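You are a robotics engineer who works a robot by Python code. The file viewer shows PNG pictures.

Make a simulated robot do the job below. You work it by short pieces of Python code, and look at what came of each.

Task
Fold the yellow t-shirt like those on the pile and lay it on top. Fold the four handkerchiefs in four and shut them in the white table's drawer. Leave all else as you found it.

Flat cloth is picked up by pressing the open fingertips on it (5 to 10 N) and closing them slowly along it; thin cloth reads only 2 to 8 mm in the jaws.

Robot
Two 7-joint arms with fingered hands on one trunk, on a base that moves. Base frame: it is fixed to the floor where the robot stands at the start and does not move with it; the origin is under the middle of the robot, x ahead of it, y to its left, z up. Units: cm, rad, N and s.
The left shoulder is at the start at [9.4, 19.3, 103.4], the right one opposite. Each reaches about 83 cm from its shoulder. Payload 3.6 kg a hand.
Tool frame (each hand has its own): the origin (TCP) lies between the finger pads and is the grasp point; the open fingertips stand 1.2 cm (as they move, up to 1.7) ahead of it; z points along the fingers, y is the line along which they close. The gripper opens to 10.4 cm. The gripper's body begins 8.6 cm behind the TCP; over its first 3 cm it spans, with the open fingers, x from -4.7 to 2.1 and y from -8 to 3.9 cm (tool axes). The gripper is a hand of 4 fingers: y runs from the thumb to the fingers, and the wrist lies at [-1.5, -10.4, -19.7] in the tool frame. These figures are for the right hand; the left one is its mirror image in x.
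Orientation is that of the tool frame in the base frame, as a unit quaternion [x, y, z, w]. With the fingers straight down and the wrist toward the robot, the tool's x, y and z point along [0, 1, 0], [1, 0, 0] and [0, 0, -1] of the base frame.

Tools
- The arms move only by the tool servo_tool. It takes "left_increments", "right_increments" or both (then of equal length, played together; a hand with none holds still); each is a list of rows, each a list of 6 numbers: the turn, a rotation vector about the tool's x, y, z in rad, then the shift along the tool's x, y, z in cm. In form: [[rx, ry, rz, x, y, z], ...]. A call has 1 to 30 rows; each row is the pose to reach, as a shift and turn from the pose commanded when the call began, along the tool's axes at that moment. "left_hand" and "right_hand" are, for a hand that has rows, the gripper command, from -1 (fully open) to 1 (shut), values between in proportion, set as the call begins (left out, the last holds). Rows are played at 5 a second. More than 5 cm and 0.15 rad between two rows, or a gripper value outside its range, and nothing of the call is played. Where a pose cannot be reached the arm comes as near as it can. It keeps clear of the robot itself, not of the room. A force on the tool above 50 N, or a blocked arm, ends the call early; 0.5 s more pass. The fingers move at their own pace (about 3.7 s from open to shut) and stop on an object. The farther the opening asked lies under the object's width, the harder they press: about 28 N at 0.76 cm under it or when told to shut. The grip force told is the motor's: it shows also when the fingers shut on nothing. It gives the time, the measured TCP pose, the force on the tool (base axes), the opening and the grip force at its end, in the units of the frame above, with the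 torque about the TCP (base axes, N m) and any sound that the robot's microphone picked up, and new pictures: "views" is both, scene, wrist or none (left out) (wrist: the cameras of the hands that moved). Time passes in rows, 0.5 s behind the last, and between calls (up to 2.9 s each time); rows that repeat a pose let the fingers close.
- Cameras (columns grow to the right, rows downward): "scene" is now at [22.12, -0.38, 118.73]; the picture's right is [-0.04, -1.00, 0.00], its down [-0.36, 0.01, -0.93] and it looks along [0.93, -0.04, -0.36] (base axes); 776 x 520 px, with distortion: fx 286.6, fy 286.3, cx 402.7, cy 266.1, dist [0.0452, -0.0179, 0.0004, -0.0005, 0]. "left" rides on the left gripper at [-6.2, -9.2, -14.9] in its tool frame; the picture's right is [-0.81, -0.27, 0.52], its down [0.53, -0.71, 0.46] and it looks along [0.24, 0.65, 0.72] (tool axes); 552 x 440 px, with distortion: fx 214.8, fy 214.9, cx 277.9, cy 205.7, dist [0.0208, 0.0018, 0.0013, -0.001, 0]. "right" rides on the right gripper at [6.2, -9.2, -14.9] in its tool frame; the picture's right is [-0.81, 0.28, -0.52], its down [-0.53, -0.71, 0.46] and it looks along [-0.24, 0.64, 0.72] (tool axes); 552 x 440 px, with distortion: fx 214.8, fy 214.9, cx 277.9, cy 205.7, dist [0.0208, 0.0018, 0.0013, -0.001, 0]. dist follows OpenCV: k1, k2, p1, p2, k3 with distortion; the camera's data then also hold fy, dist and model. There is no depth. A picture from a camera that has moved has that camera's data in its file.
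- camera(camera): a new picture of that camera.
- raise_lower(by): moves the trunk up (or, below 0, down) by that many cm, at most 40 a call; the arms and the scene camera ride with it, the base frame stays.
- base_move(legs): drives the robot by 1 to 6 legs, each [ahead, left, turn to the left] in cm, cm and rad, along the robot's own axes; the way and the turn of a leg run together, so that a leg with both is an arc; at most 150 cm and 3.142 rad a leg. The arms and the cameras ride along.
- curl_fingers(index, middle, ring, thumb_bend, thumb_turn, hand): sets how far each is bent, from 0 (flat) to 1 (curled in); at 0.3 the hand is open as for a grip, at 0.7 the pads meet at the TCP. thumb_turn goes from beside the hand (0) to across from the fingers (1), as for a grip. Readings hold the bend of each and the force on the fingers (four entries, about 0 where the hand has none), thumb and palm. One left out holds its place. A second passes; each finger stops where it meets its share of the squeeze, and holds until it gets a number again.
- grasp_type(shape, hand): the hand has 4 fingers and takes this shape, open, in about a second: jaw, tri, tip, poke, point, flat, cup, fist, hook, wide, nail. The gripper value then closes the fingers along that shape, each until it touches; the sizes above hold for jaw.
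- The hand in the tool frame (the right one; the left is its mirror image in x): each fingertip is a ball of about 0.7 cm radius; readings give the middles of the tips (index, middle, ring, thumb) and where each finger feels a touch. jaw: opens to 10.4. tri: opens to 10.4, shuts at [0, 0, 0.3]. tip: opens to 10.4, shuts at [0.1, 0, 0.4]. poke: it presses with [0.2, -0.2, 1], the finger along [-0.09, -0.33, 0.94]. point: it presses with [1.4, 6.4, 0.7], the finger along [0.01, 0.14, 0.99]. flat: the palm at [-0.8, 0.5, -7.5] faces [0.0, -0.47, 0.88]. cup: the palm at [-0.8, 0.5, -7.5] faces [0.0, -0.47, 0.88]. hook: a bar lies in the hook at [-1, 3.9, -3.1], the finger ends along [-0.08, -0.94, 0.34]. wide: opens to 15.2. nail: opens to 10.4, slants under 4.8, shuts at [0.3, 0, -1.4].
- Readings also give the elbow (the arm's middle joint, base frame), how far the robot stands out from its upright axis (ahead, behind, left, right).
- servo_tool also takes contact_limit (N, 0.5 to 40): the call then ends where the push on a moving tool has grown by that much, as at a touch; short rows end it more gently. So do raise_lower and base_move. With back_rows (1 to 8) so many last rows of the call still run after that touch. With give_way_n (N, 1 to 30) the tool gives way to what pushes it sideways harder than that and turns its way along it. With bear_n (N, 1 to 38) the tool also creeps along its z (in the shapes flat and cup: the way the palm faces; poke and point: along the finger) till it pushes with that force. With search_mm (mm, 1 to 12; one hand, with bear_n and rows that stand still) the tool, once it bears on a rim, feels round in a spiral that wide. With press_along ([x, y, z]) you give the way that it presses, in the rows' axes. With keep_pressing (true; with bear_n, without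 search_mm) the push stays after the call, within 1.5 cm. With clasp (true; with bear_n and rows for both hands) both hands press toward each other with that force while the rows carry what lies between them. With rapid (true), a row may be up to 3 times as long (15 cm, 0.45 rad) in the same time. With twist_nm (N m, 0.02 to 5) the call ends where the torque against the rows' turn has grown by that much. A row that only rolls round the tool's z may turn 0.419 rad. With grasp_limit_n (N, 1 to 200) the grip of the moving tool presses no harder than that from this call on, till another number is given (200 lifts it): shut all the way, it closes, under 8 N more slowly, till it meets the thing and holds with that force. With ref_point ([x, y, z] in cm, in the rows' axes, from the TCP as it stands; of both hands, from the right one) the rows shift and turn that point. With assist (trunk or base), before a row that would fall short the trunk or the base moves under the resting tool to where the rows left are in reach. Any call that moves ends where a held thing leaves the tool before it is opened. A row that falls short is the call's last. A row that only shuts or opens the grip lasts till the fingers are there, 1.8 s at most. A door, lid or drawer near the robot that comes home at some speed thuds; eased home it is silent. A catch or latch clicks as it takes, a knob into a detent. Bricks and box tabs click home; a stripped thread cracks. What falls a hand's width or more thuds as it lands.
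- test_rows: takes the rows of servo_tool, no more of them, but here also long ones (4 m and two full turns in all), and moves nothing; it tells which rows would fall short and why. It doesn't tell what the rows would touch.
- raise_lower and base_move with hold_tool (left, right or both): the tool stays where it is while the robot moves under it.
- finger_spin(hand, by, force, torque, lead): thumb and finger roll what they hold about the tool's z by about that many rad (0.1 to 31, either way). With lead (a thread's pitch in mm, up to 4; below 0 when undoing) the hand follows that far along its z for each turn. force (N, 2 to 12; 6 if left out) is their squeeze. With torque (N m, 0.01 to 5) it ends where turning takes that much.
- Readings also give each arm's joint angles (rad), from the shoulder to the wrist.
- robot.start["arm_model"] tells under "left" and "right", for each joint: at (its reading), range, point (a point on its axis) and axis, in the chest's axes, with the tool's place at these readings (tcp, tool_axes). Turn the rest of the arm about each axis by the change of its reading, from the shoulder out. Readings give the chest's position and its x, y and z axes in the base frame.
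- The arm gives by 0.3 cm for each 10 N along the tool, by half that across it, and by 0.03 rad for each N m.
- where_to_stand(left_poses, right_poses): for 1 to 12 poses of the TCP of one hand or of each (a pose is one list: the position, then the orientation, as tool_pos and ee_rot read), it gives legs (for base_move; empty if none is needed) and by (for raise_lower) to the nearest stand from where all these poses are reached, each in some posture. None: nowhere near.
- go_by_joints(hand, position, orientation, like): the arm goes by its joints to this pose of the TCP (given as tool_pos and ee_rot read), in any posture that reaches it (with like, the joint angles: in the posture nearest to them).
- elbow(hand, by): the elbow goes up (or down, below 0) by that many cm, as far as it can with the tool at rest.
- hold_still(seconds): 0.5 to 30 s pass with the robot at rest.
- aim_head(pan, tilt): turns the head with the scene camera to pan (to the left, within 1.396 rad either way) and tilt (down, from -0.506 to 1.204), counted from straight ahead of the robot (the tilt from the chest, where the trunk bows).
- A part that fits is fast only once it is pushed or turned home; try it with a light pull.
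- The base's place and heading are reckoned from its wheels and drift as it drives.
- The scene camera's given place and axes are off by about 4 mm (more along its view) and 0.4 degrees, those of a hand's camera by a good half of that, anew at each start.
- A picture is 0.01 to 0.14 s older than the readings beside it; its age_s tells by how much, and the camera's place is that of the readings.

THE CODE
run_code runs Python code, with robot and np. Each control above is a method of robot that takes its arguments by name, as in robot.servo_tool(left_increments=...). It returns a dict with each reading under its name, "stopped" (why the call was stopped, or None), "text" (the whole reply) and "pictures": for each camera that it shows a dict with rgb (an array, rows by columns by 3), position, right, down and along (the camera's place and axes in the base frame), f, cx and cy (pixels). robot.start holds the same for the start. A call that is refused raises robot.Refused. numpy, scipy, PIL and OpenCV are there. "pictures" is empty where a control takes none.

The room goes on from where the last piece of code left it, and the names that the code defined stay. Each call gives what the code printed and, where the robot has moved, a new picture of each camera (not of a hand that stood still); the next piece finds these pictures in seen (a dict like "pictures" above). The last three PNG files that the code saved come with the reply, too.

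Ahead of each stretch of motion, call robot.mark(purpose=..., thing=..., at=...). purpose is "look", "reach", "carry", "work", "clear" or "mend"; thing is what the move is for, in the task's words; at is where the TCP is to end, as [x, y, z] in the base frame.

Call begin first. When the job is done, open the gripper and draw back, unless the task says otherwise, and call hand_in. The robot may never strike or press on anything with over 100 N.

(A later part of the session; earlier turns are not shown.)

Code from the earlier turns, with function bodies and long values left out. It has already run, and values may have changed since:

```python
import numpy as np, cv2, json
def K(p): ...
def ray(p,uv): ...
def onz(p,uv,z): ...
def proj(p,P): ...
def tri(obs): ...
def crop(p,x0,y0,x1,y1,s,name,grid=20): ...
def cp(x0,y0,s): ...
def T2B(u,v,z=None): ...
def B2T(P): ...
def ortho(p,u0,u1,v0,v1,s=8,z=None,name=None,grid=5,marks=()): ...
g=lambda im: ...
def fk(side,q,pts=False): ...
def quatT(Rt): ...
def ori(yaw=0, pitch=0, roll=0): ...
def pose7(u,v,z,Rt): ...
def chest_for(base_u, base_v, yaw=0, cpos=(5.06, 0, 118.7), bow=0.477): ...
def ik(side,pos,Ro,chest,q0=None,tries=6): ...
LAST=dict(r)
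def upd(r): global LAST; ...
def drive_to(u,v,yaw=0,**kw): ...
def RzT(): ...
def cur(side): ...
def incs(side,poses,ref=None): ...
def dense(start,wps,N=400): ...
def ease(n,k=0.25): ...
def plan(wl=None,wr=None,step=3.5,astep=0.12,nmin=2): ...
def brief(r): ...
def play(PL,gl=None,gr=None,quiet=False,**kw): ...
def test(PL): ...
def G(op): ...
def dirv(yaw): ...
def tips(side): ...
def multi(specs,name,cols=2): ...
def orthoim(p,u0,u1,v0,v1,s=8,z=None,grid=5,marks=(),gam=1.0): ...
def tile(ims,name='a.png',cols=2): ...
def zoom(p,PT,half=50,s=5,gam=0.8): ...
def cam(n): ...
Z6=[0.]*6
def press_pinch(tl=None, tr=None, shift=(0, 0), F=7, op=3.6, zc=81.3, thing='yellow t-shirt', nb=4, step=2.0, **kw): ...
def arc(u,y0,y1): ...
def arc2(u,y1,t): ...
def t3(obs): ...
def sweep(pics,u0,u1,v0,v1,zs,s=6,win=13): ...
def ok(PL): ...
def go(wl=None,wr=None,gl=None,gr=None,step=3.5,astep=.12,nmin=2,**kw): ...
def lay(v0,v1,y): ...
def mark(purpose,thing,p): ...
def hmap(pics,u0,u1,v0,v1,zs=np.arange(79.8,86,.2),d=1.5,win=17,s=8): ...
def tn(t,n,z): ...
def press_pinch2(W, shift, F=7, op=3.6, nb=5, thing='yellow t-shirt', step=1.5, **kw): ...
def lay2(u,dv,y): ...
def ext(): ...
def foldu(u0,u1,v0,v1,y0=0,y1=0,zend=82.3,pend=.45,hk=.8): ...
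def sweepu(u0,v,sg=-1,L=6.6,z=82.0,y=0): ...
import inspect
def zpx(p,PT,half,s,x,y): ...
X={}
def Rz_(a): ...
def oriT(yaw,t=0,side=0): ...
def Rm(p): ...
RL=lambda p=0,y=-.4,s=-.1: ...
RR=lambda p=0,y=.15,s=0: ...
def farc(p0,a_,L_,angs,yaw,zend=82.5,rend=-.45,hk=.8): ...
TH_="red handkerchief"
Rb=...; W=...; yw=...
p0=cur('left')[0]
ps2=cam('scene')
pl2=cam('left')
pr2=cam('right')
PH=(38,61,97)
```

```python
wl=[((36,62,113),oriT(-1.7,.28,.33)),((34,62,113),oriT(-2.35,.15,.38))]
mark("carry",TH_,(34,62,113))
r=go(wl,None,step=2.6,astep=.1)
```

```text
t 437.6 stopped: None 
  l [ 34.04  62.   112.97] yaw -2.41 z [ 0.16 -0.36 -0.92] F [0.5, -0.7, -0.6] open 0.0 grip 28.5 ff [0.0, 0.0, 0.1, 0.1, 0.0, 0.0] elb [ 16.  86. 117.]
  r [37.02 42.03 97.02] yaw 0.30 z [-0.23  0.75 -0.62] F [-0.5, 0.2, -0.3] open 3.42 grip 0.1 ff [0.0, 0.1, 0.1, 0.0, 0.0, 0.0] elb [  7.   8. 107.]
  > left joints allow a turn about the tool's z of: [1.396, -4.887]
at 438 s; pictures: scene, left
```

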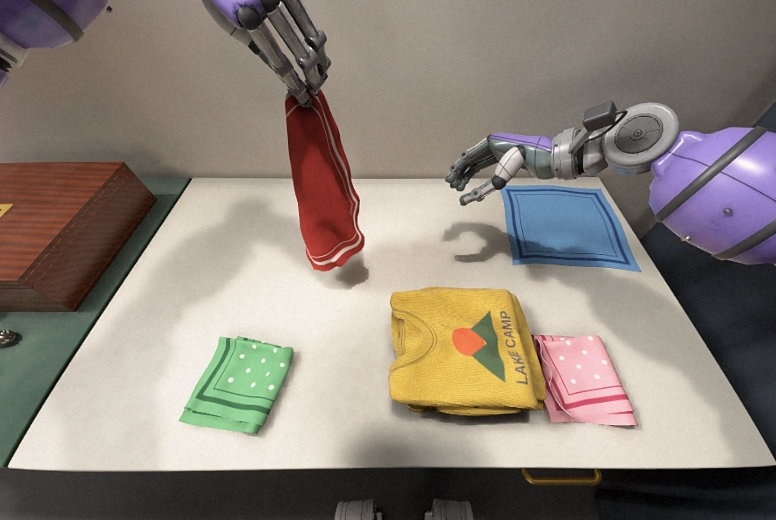

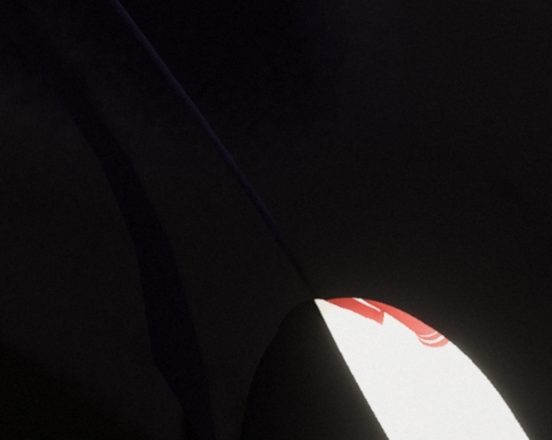

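```python
ps2=cam('scene'); pl2=cam('left'); pr2=cam('right')
PH=(34,61,97)
tile([zoom(ps2,PH,100,3),zoom(pr2,PH,100,3),zoom(pl2,PH,150,2)],'z1.png',3)
```

```text
at 440 s; pictures: z1.png
```

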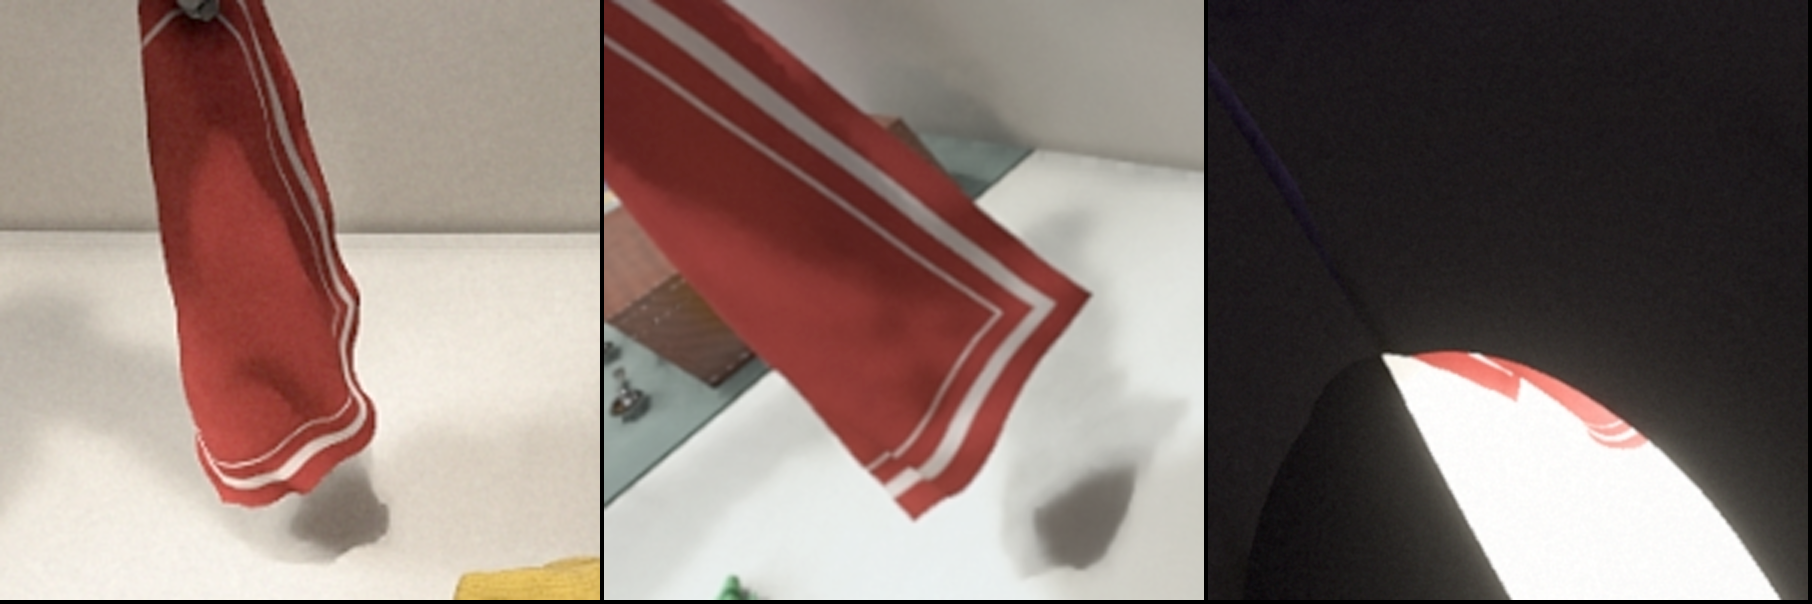

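```python
for n,(a,b) in {'A':((357,296),(487,293)),'band':((354,306),(452,302)),'thin':((337,322),(397,313)),'low':((224,502),(311,520))}.items():
    X[n],e=t3([zpx(ps2,PH,100,3,*a),zpx(pr2,PH,100,3,*b)]);print(n,X[n],e)
A=X['A']
for yw,sd in((1.3,.5),(1.1,.7),(.9,.8),(.75,1.0),(.6,1.1)):
    Rr=oriT(yw,0,sd);Tg=A+[-1.5,1,1.3]
    print(yw,sd,ok(plan(None,[(Tg-7*Rr[:,2],Rr),(Tg,Rr)])))
for yw in(-2.8,-3.1,-3.4):
    print(yw,ok(plan([((33,62,113),oriT(yw,-.05,.3))])))
print(LAST['left_joints'] if 'left_joints' in LAST else [k for k in LAST])
```

```text
A [39.96 59.2  91.97] [0.22, 0.22]
band [38.24 59.17 92.93] [0.04, 0.04]
thin [36.09 59.91 93.93] [0.19, 0.19]
low [27.75 66.35 85.73] [1.04, 1.04]
TEST FAIL 15 rows: right hand would fall short: row 10, 11, 12, 13 (row 10: the arm is stretched; short by 0.5 cm and 0.052 rad; another posture of the arm reaches the last pose; with assist the robot looks for a place from which the rows are in reach)
1.3 0.5 False
TEST FAIL 12 rows: right hand would fall short: row 8, 9, 10 (row 8: the arm is stretched; short by 1.0 cm and 0.07 rad; another posture of the arm reaches the last pose; with assist the robot looks for a place from which the rows are in reach)
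1.1 0.7 False
0.9 0.8 True
0.75 1.0 True
0.6 1.1 True
-2.8 True
-3.1 True
-3.4 True
['stopped', 'text', 'time', 'left_tool_pos', 'left_ee_rot', 'left_wrist_force', 'left_torque', 'left_opening', 'left_gripper_force', 'left_shape', 'left_bend', 'left_finger forces', 'left_fingertips', 'left_joint angles', 'left_elbow', 'right_tool_pos', 'right_ee_rot', 'right_wrist_force', 'right_torque', 'right_opening', 'right_gripper_force', 'right_shape', 'right_bend', 'right_finger forces', 'right_fingertips', 'right_joint angles', 'right_elbow', "left joints allow a turn about the tool's z of", 'trunk travel left (down, up)', 'robot x, y, heading', 'stands out', 'chest position', 'chest axes', 'head pan, tilt', 'pictures']
at 443 s; pictures: scene
```

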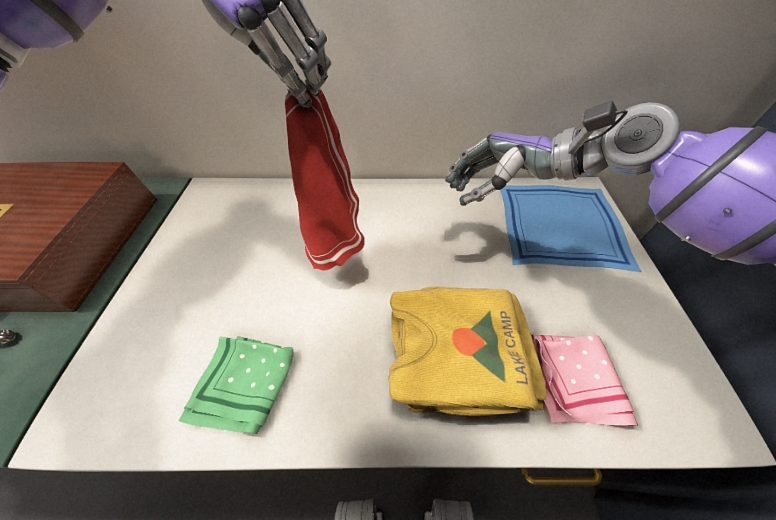

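```python
Rr=oriT(.9,0,1.05)
Rl2=oriT(-2.82,.0,.36)
Tp=np.array([34.4,58.2,93.3])-9*Rr[:,2]
mark("reach",TH_,Tp)
r=go([((32,62,113),Rl2)],[((40.5,47.5,98),oriT(.65,0,.95)),(Tp,Rr)],gr=G(4),step=1.8,astep=.08)
```

```text
t 446.4 stopped: None 
  l [ 31.92  61.98 113.  ] yaw -2.82 z [ 0.11 -0.33 -0.94] F [0.2, -0.7, -1.2] open 0.0 grip 27.7 ff [0.0, 0.1, 0.1, 0.0, 0.0, 0.0] elb [ 17.  84. 121.]
  r [40.35 53.31 97.79] yaw 0.90 z [-0.68  0.54 -0.49] F [-0.7, -0.2, -0.3] open 3.9 grip 0.0 ff [0.0, 0.1, 0.0, 0.1, 0.0, 0.0] elb [ 19.  33. 112.]
  > left joints allow a turn about the tool's z of: [1.047, -5.411]
  > right joints allow a turn about the tool's z of: [1.396, 0.0]
at 446 s; pictures: scene, right, left
```

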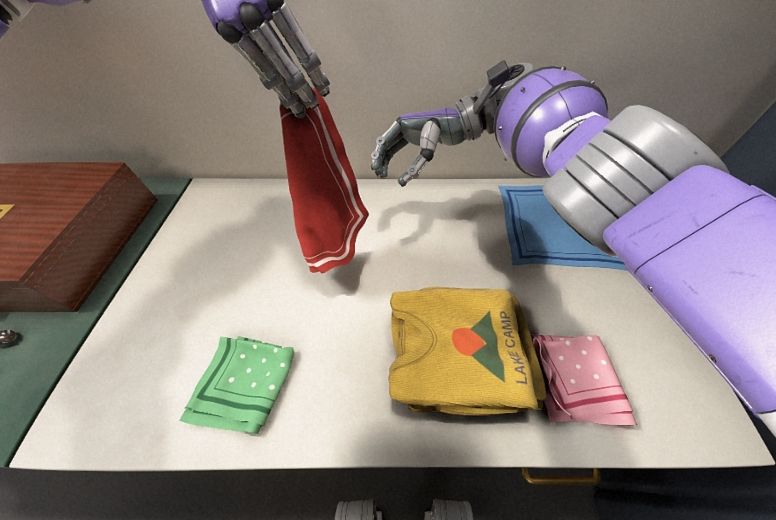

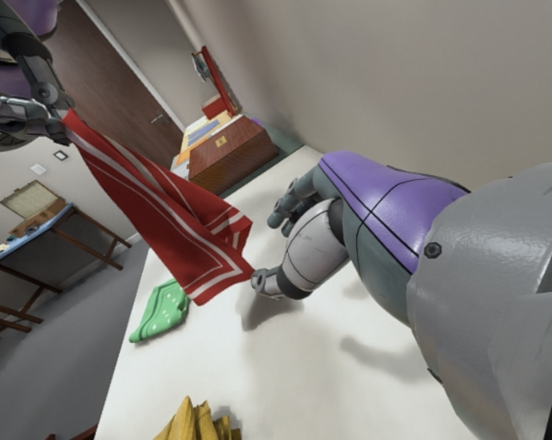

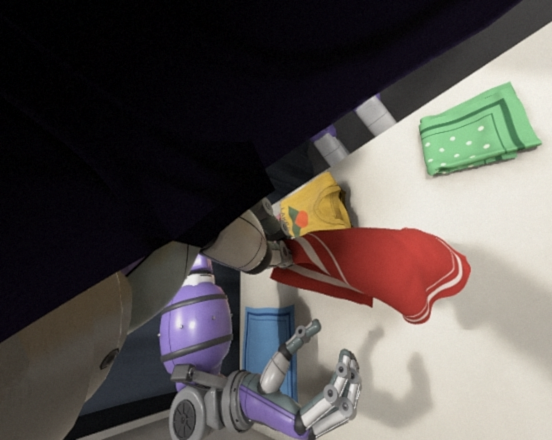

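```python
ps2=cam('scene'); pr2=cam('right')
PH=(35,58,94)
tile([zoom(ps2,PH,60,10),zoom(pr2,PH,100,6)],'z0.png',2)
tile([zoom(ps2,PH,75,6),zoom(pr2,PH,112,4)],'z1.png',2)
```

```text
at 447 s; pictures: z1.png
```

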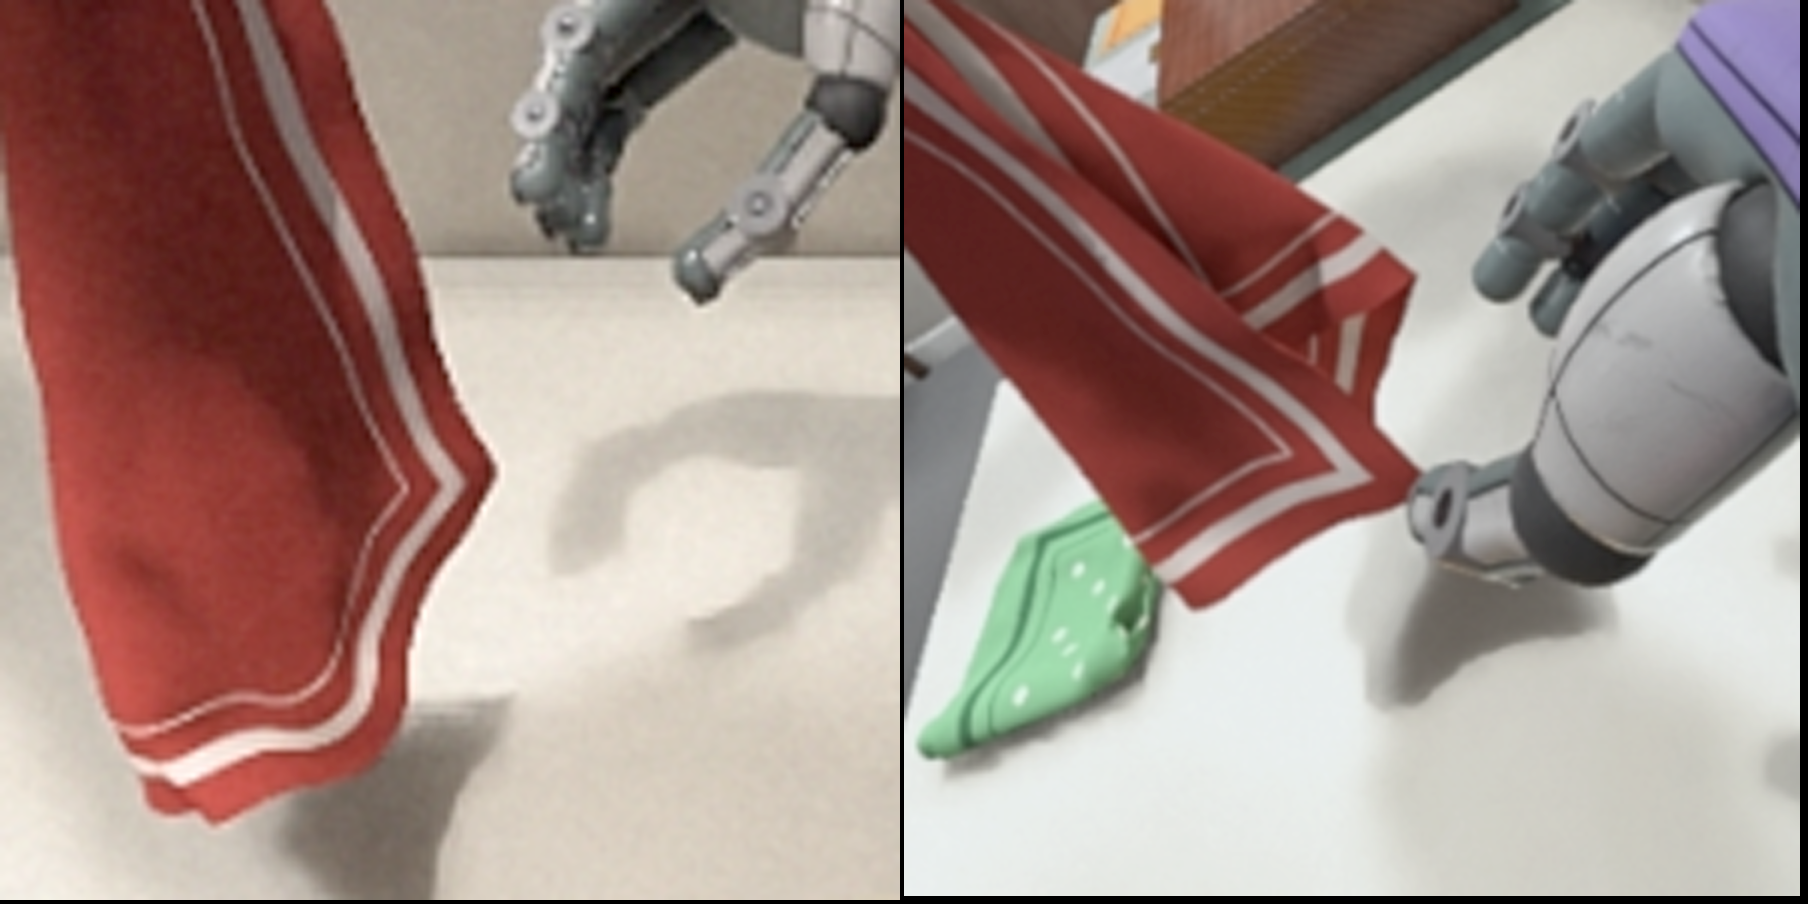

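```python
for n,(a,b) in {'A':((497,470),(530,490)),'band':((464,483),(471,478)),'thin':((407,488),(388,455))}.items():
    X[n],e=t3([zpx(ps2,PH,75,6,*a),zpx(pr2,PH,112,4,*b)]);print(n,X[n],e)
pl2=cam('left')
im=zoom(pl2,PH,75,6)
for n in ('A','band','thin'):
    uv=proj(pl2,T2B(*X[n]))[0];print(n,uv)
tile([im],'z1.png',1)
# far fold of the other flap, seen by right and left camera
print(B2T(pl2['position']),B2T(pr2['position']))
for z in (92,91,90,89): print(z,B2T(onz(pl2,(373,305),z)) if False else '')
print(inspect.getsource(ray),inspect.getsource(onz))
```

```text
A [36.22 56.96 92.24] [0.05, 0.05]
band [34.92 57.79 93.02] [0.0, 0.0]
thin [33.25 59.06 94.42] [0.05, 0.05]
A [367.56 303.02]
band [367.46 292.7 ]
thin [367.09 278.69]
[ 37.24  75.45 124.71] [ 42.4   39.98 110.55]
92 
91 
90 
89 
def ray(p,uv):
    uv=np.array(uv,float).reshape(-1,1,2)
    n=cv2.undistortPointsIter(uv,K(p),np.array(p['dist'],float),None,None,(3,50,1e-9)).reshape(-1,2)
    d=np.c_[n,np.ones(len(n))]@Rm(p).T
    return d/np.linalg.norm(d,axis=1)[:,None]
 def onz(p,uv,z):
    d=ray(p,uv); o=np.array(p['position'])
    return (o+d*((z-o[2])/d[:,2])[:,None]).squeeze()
at 447 s; pictures: z1.png
```

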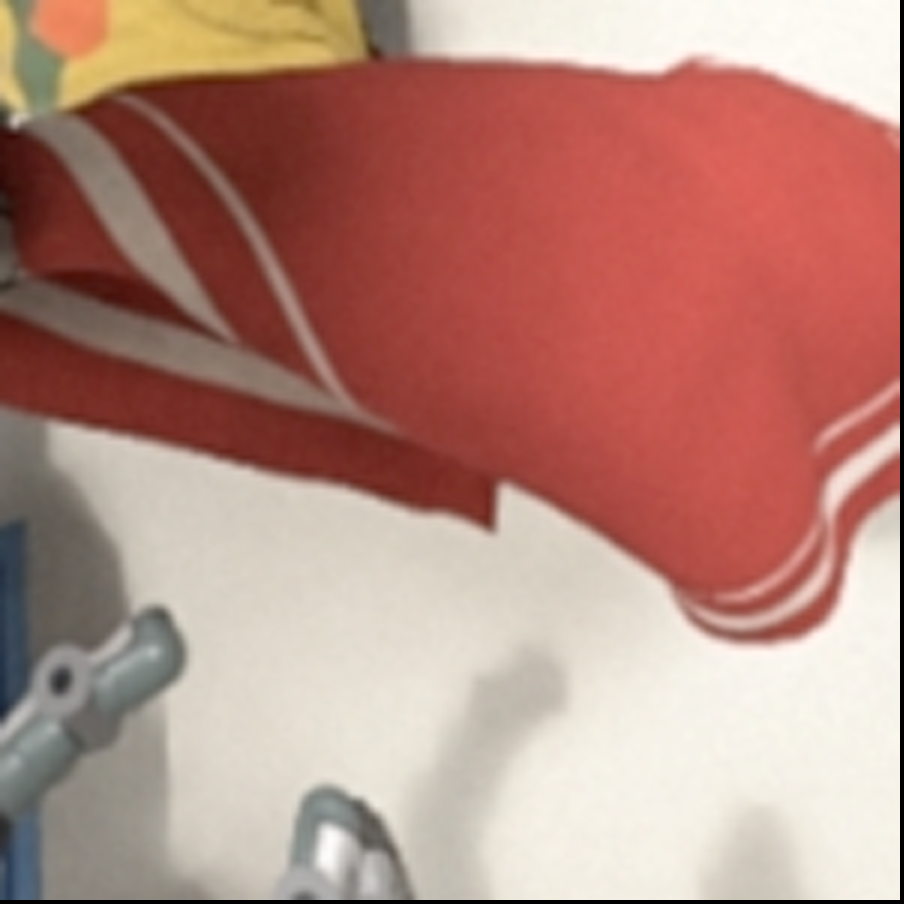

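```python
A,e=t3([zpx(ps2,PH,75,6,497,470),zpx(pr2,PH,112,4,530,490),zpx(pl2,PH,75,6,495,533)]);print(A,e)
Q=(A+X['A'])/2+2.6*np.array([-.70,.50,.51])
Tg=Q-.35*Rr[:,2]-.3*Rr[:,0]; print(Tg)
mark("reach",TH_,Tg)
r=go(None,[(Tg-4*Rr[:,2],Rr),(Tg,Rr)],gr=G(2.8),step=1.8,quiet=True)
pa=cam('right');pb=cam('scene')
mark("work",TH_,Tg)
r=upd(robot.servo_tool(right_increments=[Z6]*2,right_hand=1));brief(r)
ps2=cam('scene'); pr2=cam('right')
tile([zoom(pb,PH,50,6),zoom(pa,PH,75,4),zoom(ps2,PH,50,6),zoom(pr2,PH,75,4)],'z1.png',2)
```

```text
[36.45 57.16 91.96] [0.14, 0.32, 0.32]
[34.87 58.08 93.34]
t 451.4 stopped: None 
  l [ 31.93  62.04 112.92] yaw -2.82 z [ 0.11 -0.33 -0.94] F [0.0, -0.7, -1.4] open 0.0 grip 28.3 ff [0.1, 0.0, 0.0, 0.0, 0.1, 0.1] elb [ 17.  84. 121.]
  r [34.98 58.09 93.25] yaw 0.90 z [-0.68  0.54 -0.5 ] F [-0.5, 0.2, -0.2] open 0.0 grip 27.7 ff [0.0, 0.0, 0.1, 0.0, 0.0, 0.0] elb [ 16.  26. 104.]
  > right joints allow a turn about the tool's z of: [1.745, -0.349]
at 452 s; pictures: scene, right, z1.png
```

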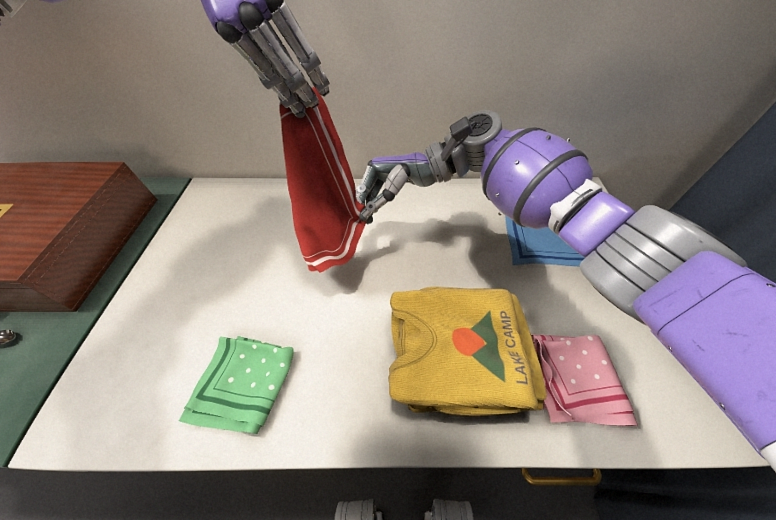

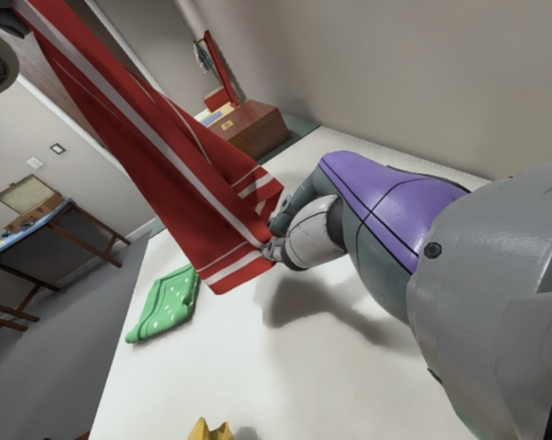

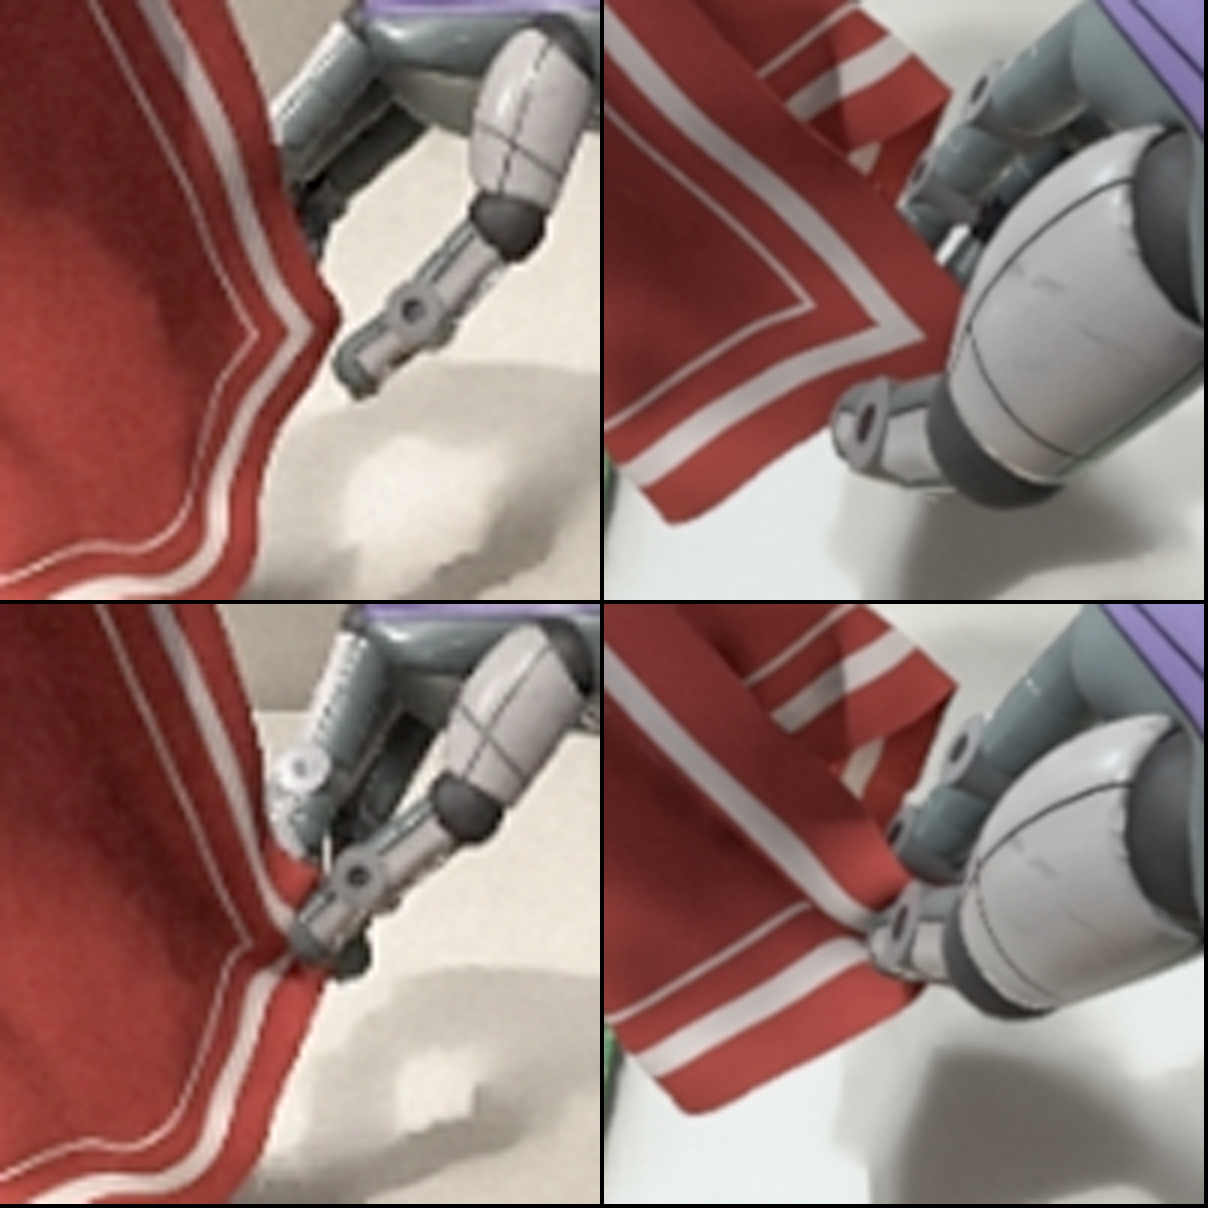

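```python
wl=[];wr=[]
for f_,ph in((.33,.58),(.66,1.08),(1,np.pi/2)):
    m=np.array([33.45-4.5*f_,60-9*f_,103.1+9.5*f_**.7]);d=np.array([-.15*(1-f_),np.sin(ph),np.cos(ph)]);d*=(10.05-.5*f_)/np.linalg.norm(d)
    wl.append((m+d,oriT(-2.82+1.95*f_,.15*f_,.36-.26*f_)));wr.append((m-d,oriT(.9-.7*f_,.2*f_,1.05-1.05*f_)))
mark("carry",TH_,wr[-1][0])
r=go(wl,wr,step=2.5,astep=.12)
ps2=cam('scene'); pl2=cam('left'); pr2=cam('right')
PH=cur('left')[0]-[0,2,2]
tile([zoom(ps2,PH,50,6),zoom(pr2,PH,50,6),zoom(pl2,PH,75,4)],'z1.png',3)
```

```text
t 456.7 stopped: stopped in row 21 (right hand): the force on the tool passed its limit at 61 N (the readings are from after the stop); the commanded pose is now the measured one 
  l [ 29.09  60.7  113.02] yaw -0.96 z [ 0.17 -0.07 -0.98] F [0.3, -3.2, -0.7] open 0.0 grip 28.1 ff [0.0, 0.1, 0.0, 0.0, 0.0, 0.1] elb [  7.  95. 124.]
  r [ 29.2   42.02 111.96] yaw 0.22 z [ 0.18  0.08 -0.98] F [-0.8, 2.6, -0.4] open 0.0 grip 27.6 ff [0.1, 0.1, 0.1, 0.1, 0.0, 0.0] elb [ 11.  10. 120.]
  > left joints allow a turn about the tool's z of: [3.142, -3.142]
  > right joints allow a turn about the tool's z of: [2.269, -3.84]
  > stops so far: 1, the hardest at 61 N
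  > stopped in row 21 (right hand): the force on the tool passed its limit at 61 N (the readings are from after the stop); the commanded pose is now the measured one
at 457 s; hardest force stop 61 N; pictures: scene, right, left, z1.png
```

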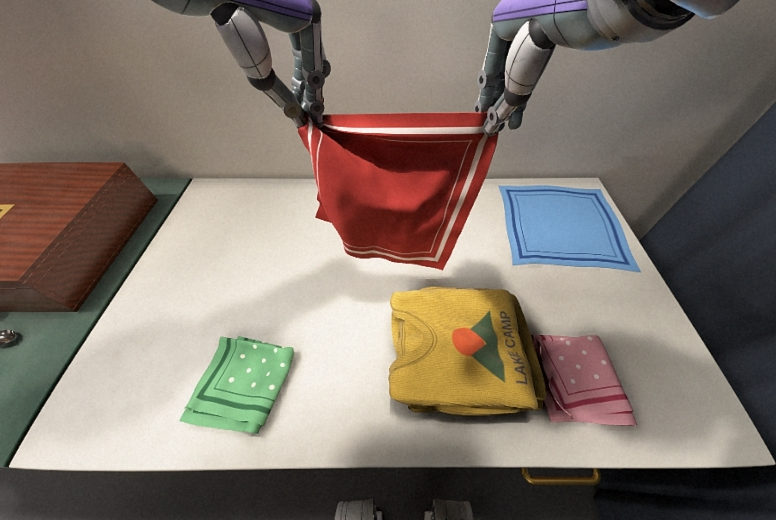

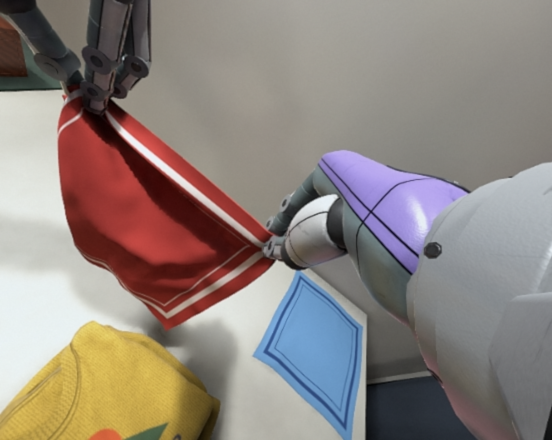

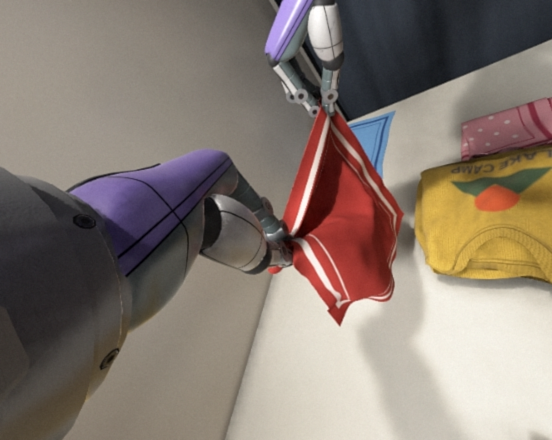

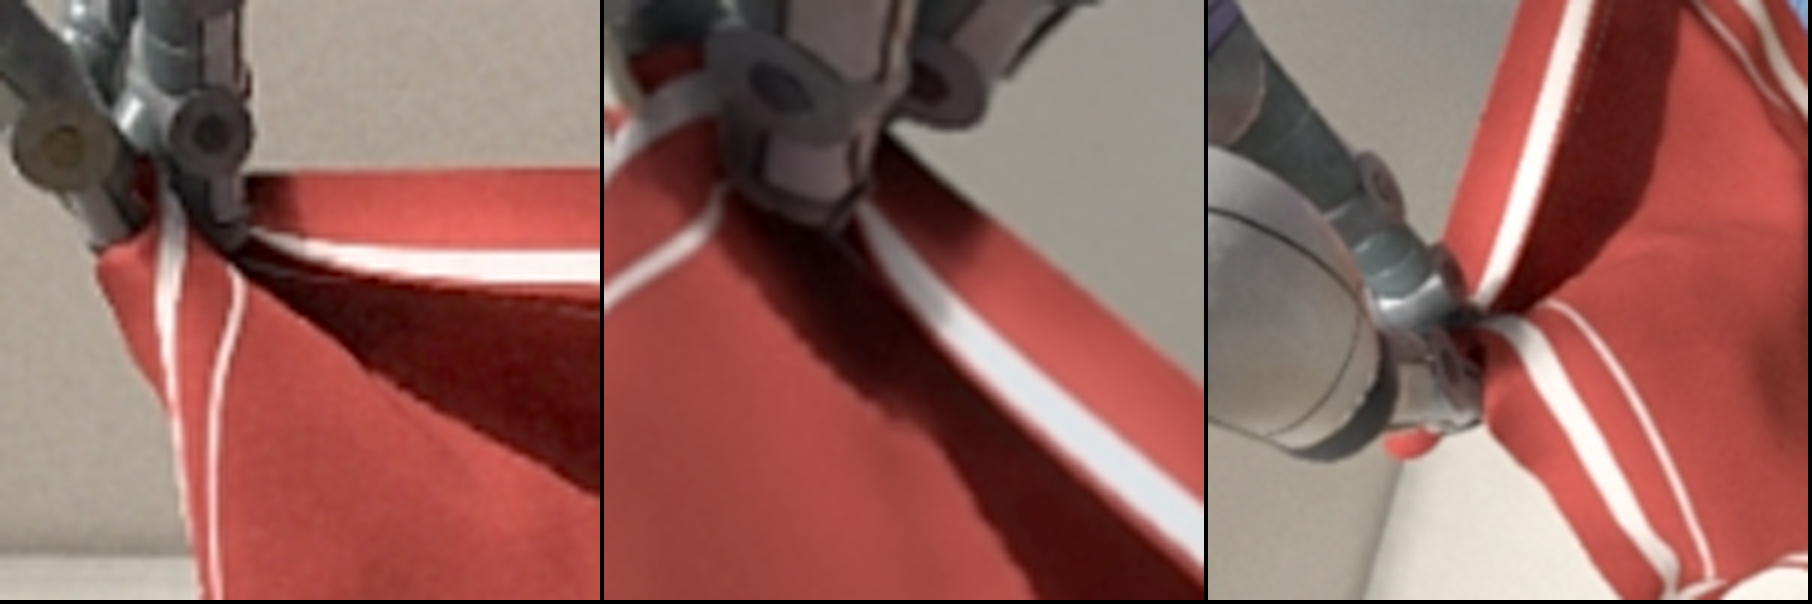

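```python
MEND=True
wl=[((30.3,59.5,110),oriT(-.85,.1,-.1)),((32,57.5,103.5),oriT(-.6,.05,-.5)),((33,53,98),oriT(-.35,0,-.9))]
wr=[((31,43.5,112.4),oriT(.2,.25,0)),((33,45,112.8),oriT(.2,.3,-.05)),((34.5,46.5,113),oriT(.2,.3,-.1))]
mark("carry",TH_,wl[-1][0])
r=go(wl,wr,step=2.2,quiet=True)
mark("clear",TH_,(32,63,98))
r=go([((33,53.3,97.8),oriT(-.35,0,-.9))],gl=G(3.5),nmin=3,quiet=True)
r=go([((32.5,58,98.5),oriT(-.3,0,-1.0)),((32.5,63,98),oriT(-.2,0,-1.1))],step=2.2)
MEND=False
```

```text
t 463.8 stopped: None 
  l [32.56 63.05 98.  ] yaw -0.20 z [-0.18 -0.87 -0.46] F [0.4, -0.9, -1.4] open 3.48 grip 0.2 ff [0.0, 0.0, 0.0, 0.1, 0.0, 0.1] elb [  2.  98. 111.]
  r [ 34.49  46.46 112.96] yaw 0.23 z [ 0.31 -0.03 -0.95] F [-0.5, 0.1, -0.5] open 0.0 grip 28.4 ff [0.0, 0.0, 0.1, 0.0, 0.0, 0.1] elb [ 16.  16. 121.]
  > left joints allow a turn about the tool's z of: [2.094, -2.967]
  > stops so far: 1, the hardest at 61 N
at 464 s; pictures: scene, right, left
```

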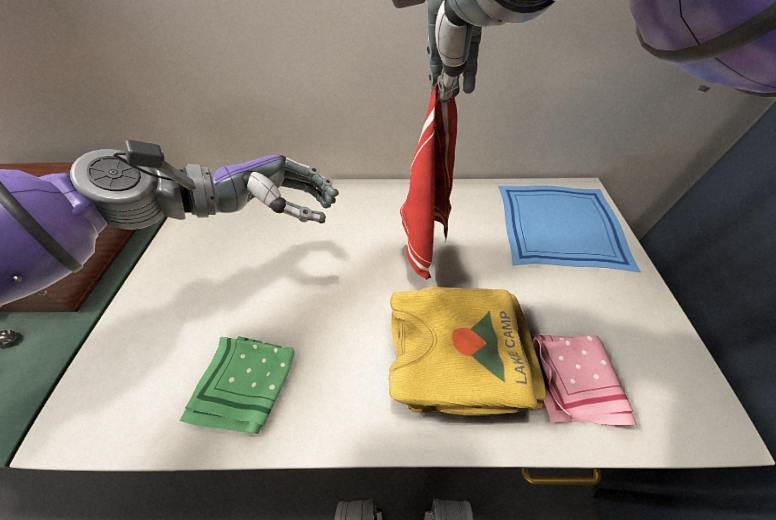

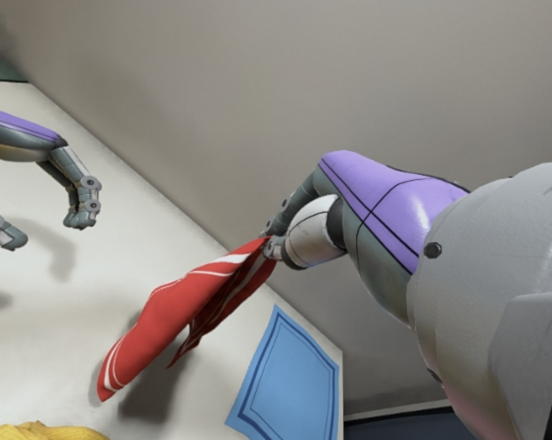

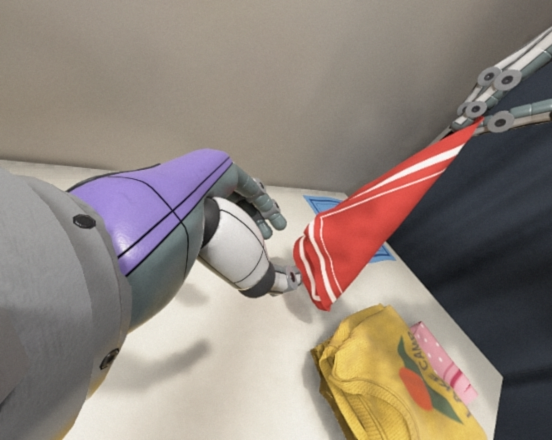

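```python
ps2=cam('scene'); pl2=cam('left'); pr2=cam('right')
PH=(35,49,95)
tile([zoom(ps2,PH,75,4),zoom(pl2,PH,100,3),zoom(pr2,PH,100,3)],'z1.png',3)
```

```text
at 465 s; pictures: z1.png
```

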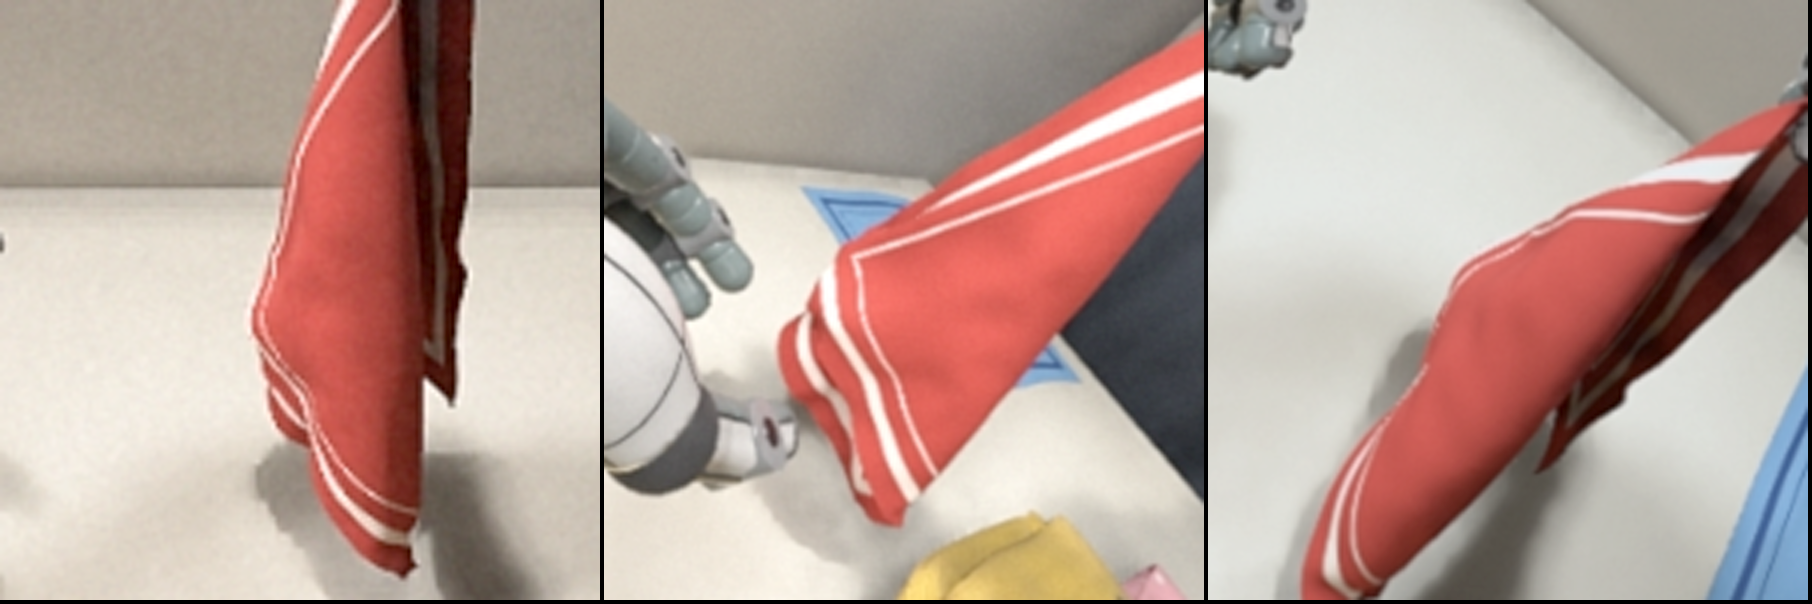

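```python
print('thin',t3([zpx(ps2,PH,75,4,263,312),zpx(pl2,PH,100,3,249,257)]))
print('nearfold',t3([zpx(ps2,PH,75,4,416,512),zpx(pl2,PH,100,3,335,471),zpx(pr2,PH,100,3,180,578)]))
print('R3',t3([zpx(ps2,PH,75,4,455,405),zpx(pr2,PH,100,3,330,473)]))
Rq=Rz_(1.25)@oriT(.2,.1,-.2)
print(ok(plan(None,[((34.5,46.5,114),Rq)])))
```

```text
thin (array([37.08, 50.57, 94.15]), [1.17, 1.17])
nearfold (array([28.78, 44.62, 88.26]), [0.7, 0.14, 0.71])
R3 (array([32.71, 42.71, 91.01]), [0.5, 0.5])
True
at 469 s; pictures: scene
```

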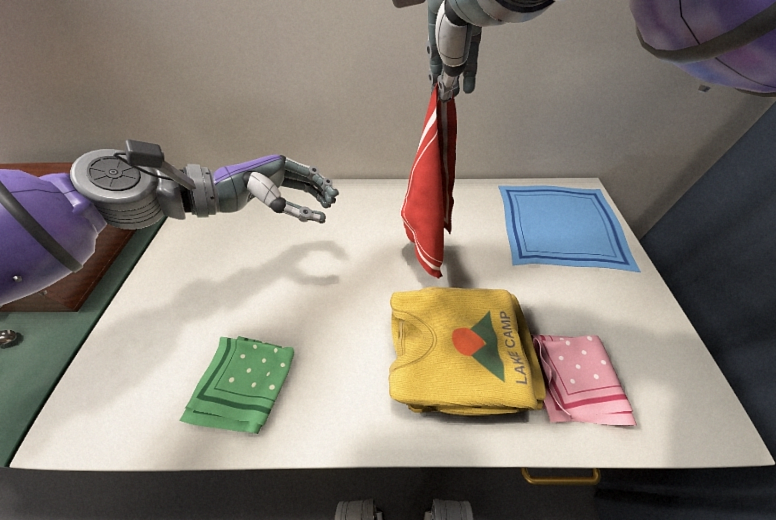

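```python
Rq=Rz_(1.3)@oriT(.2,.22,-.2)
mark("carry",TH_,(35,47.5,113.5))
r=go(None,[((35,47.5,113.5),Rq)],astep=.085)
```

```text
t 472.9 stopped: None 
  l [32.55 63.02 98.  ] yaw -0.20 z [-0.18 -0.87 -0.46] F [0.5, -0.7, -1.2] open 3.48 grip 0.1 ff [0.0, 0.1, 0.1, 0.0, 0.1, 0.0] elb [  2.  98. 111.]
  r [ 34.98  47.43 113.51] yaw 1.54 z [ 0.21  0.2  -0.96] F [-0.4, 0.0, -0.6] open 0.0 grip 27.9 ff [0.1, 0.0, 0.0, 0.1, 0.0, 0.1] elb [ 15.  14. 118.]
  > right joints allow a turn about the tool's z of: [3.84, -2.269]
  > stops so far: 1, the hardest at 61 N
at 473 s; pictures: scene, right
```

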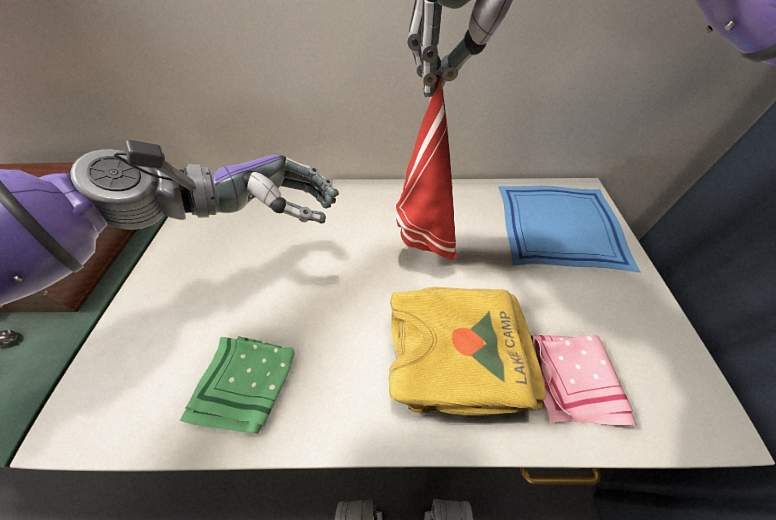

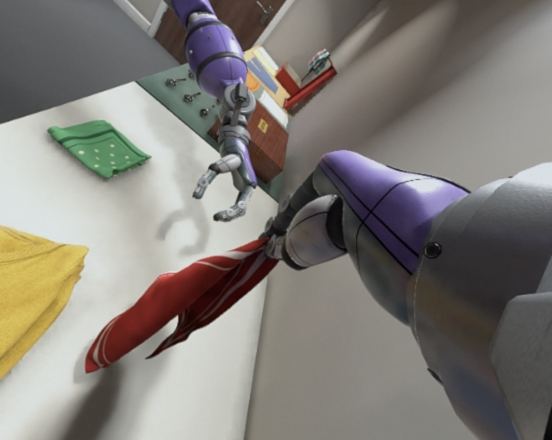

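```python
ps2=cam('scene'); pl2=cam('left'); pr2=cam('right')
PH=(33,51,93)
tile([zoom(ps2,PH,50,6),zoom(pl2,PH,75,4),zoom(pr2,PH,75,4)],'z1.png',3)
```

```text
at 474 s; pictures: z1.png
```

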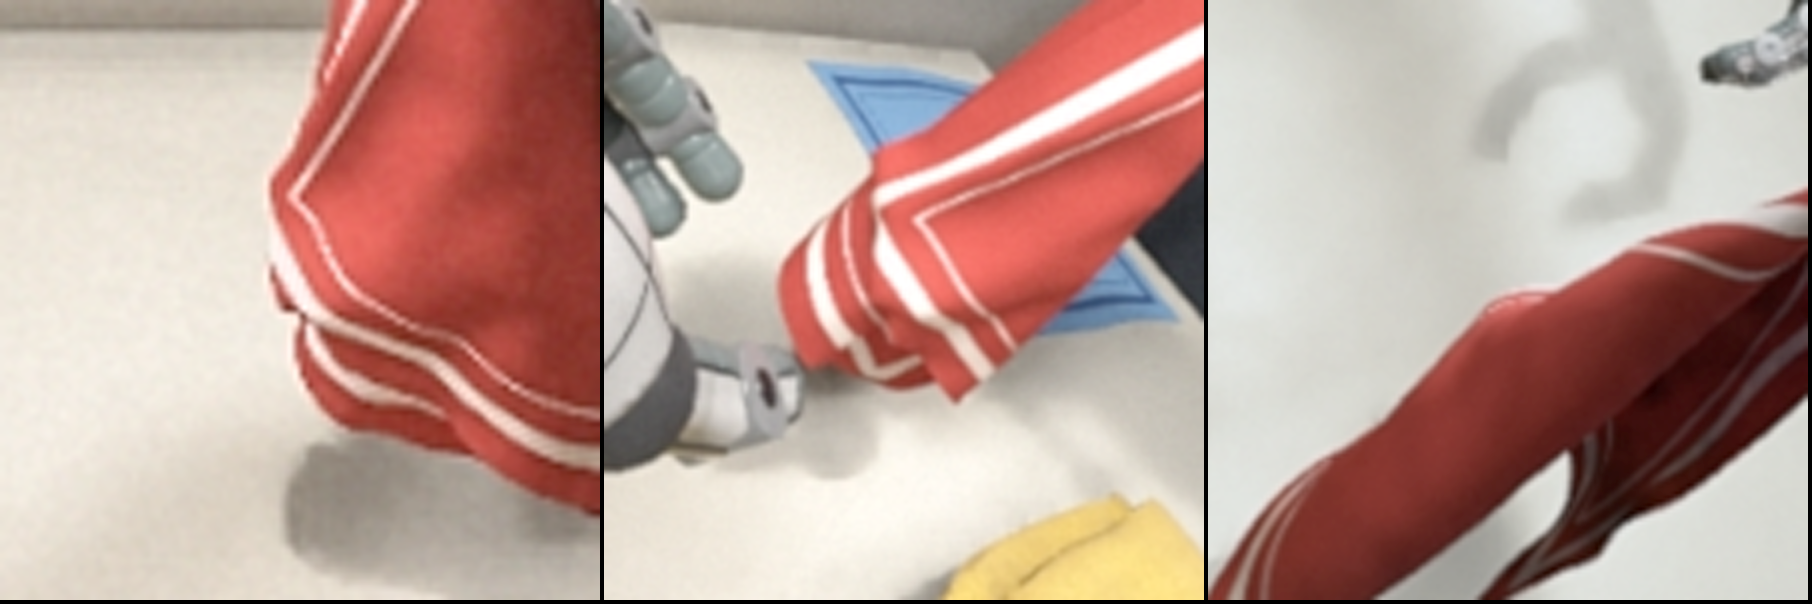

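```python
ps2=cam('scene'); pl2=cam('left'); pr2=cam('right')
tile([zoom(ps2,PH,50,6),zoom(pl2,PH,75,4),zoom(pr2,PH,75,4)],'z1.png',3)
X['thin'],e=t3([zpx(ps2,PH,50,6,292,200),zpx(pl2,PH,75,4,312,220)]);print('thin',X['thin'],e)
print('thin kink',t3([zpx(ps2,PH,50,6,352,298),zpx(pl2,PH,75,4,376,311)]))
def onplane(p,px,P0,n):
    d=ray(p,px)[0];o=np.array(p['position']);d=B2T(o+d)-B2T(o);o=B2T(o)
    return o+d*np.dot(np.array(P0)-o,n)/np.dot(d,n)
# back fold of the S, seen by scene and left camera
print('back fold',t3([zpx(ps2,PH,50,6,297,355),zpx(pl2,PH,75,4,178,290)]))
print(B2T(pl2['position']),B2T(pr2['position']))
```

```text
thin [34.75 51.39 95.39] [0.01, 0.01]
thin kink (array([31.71, 49.75, 94.47]), [0.09, 0.09])
back fold (array([36.27, 51.18, 88.01]), [0.53, 0.53])
[ 25.68  75.18 110.26] [ 25.59  35.89 124.6 ]
at 474 s; pictures: z1.png
```

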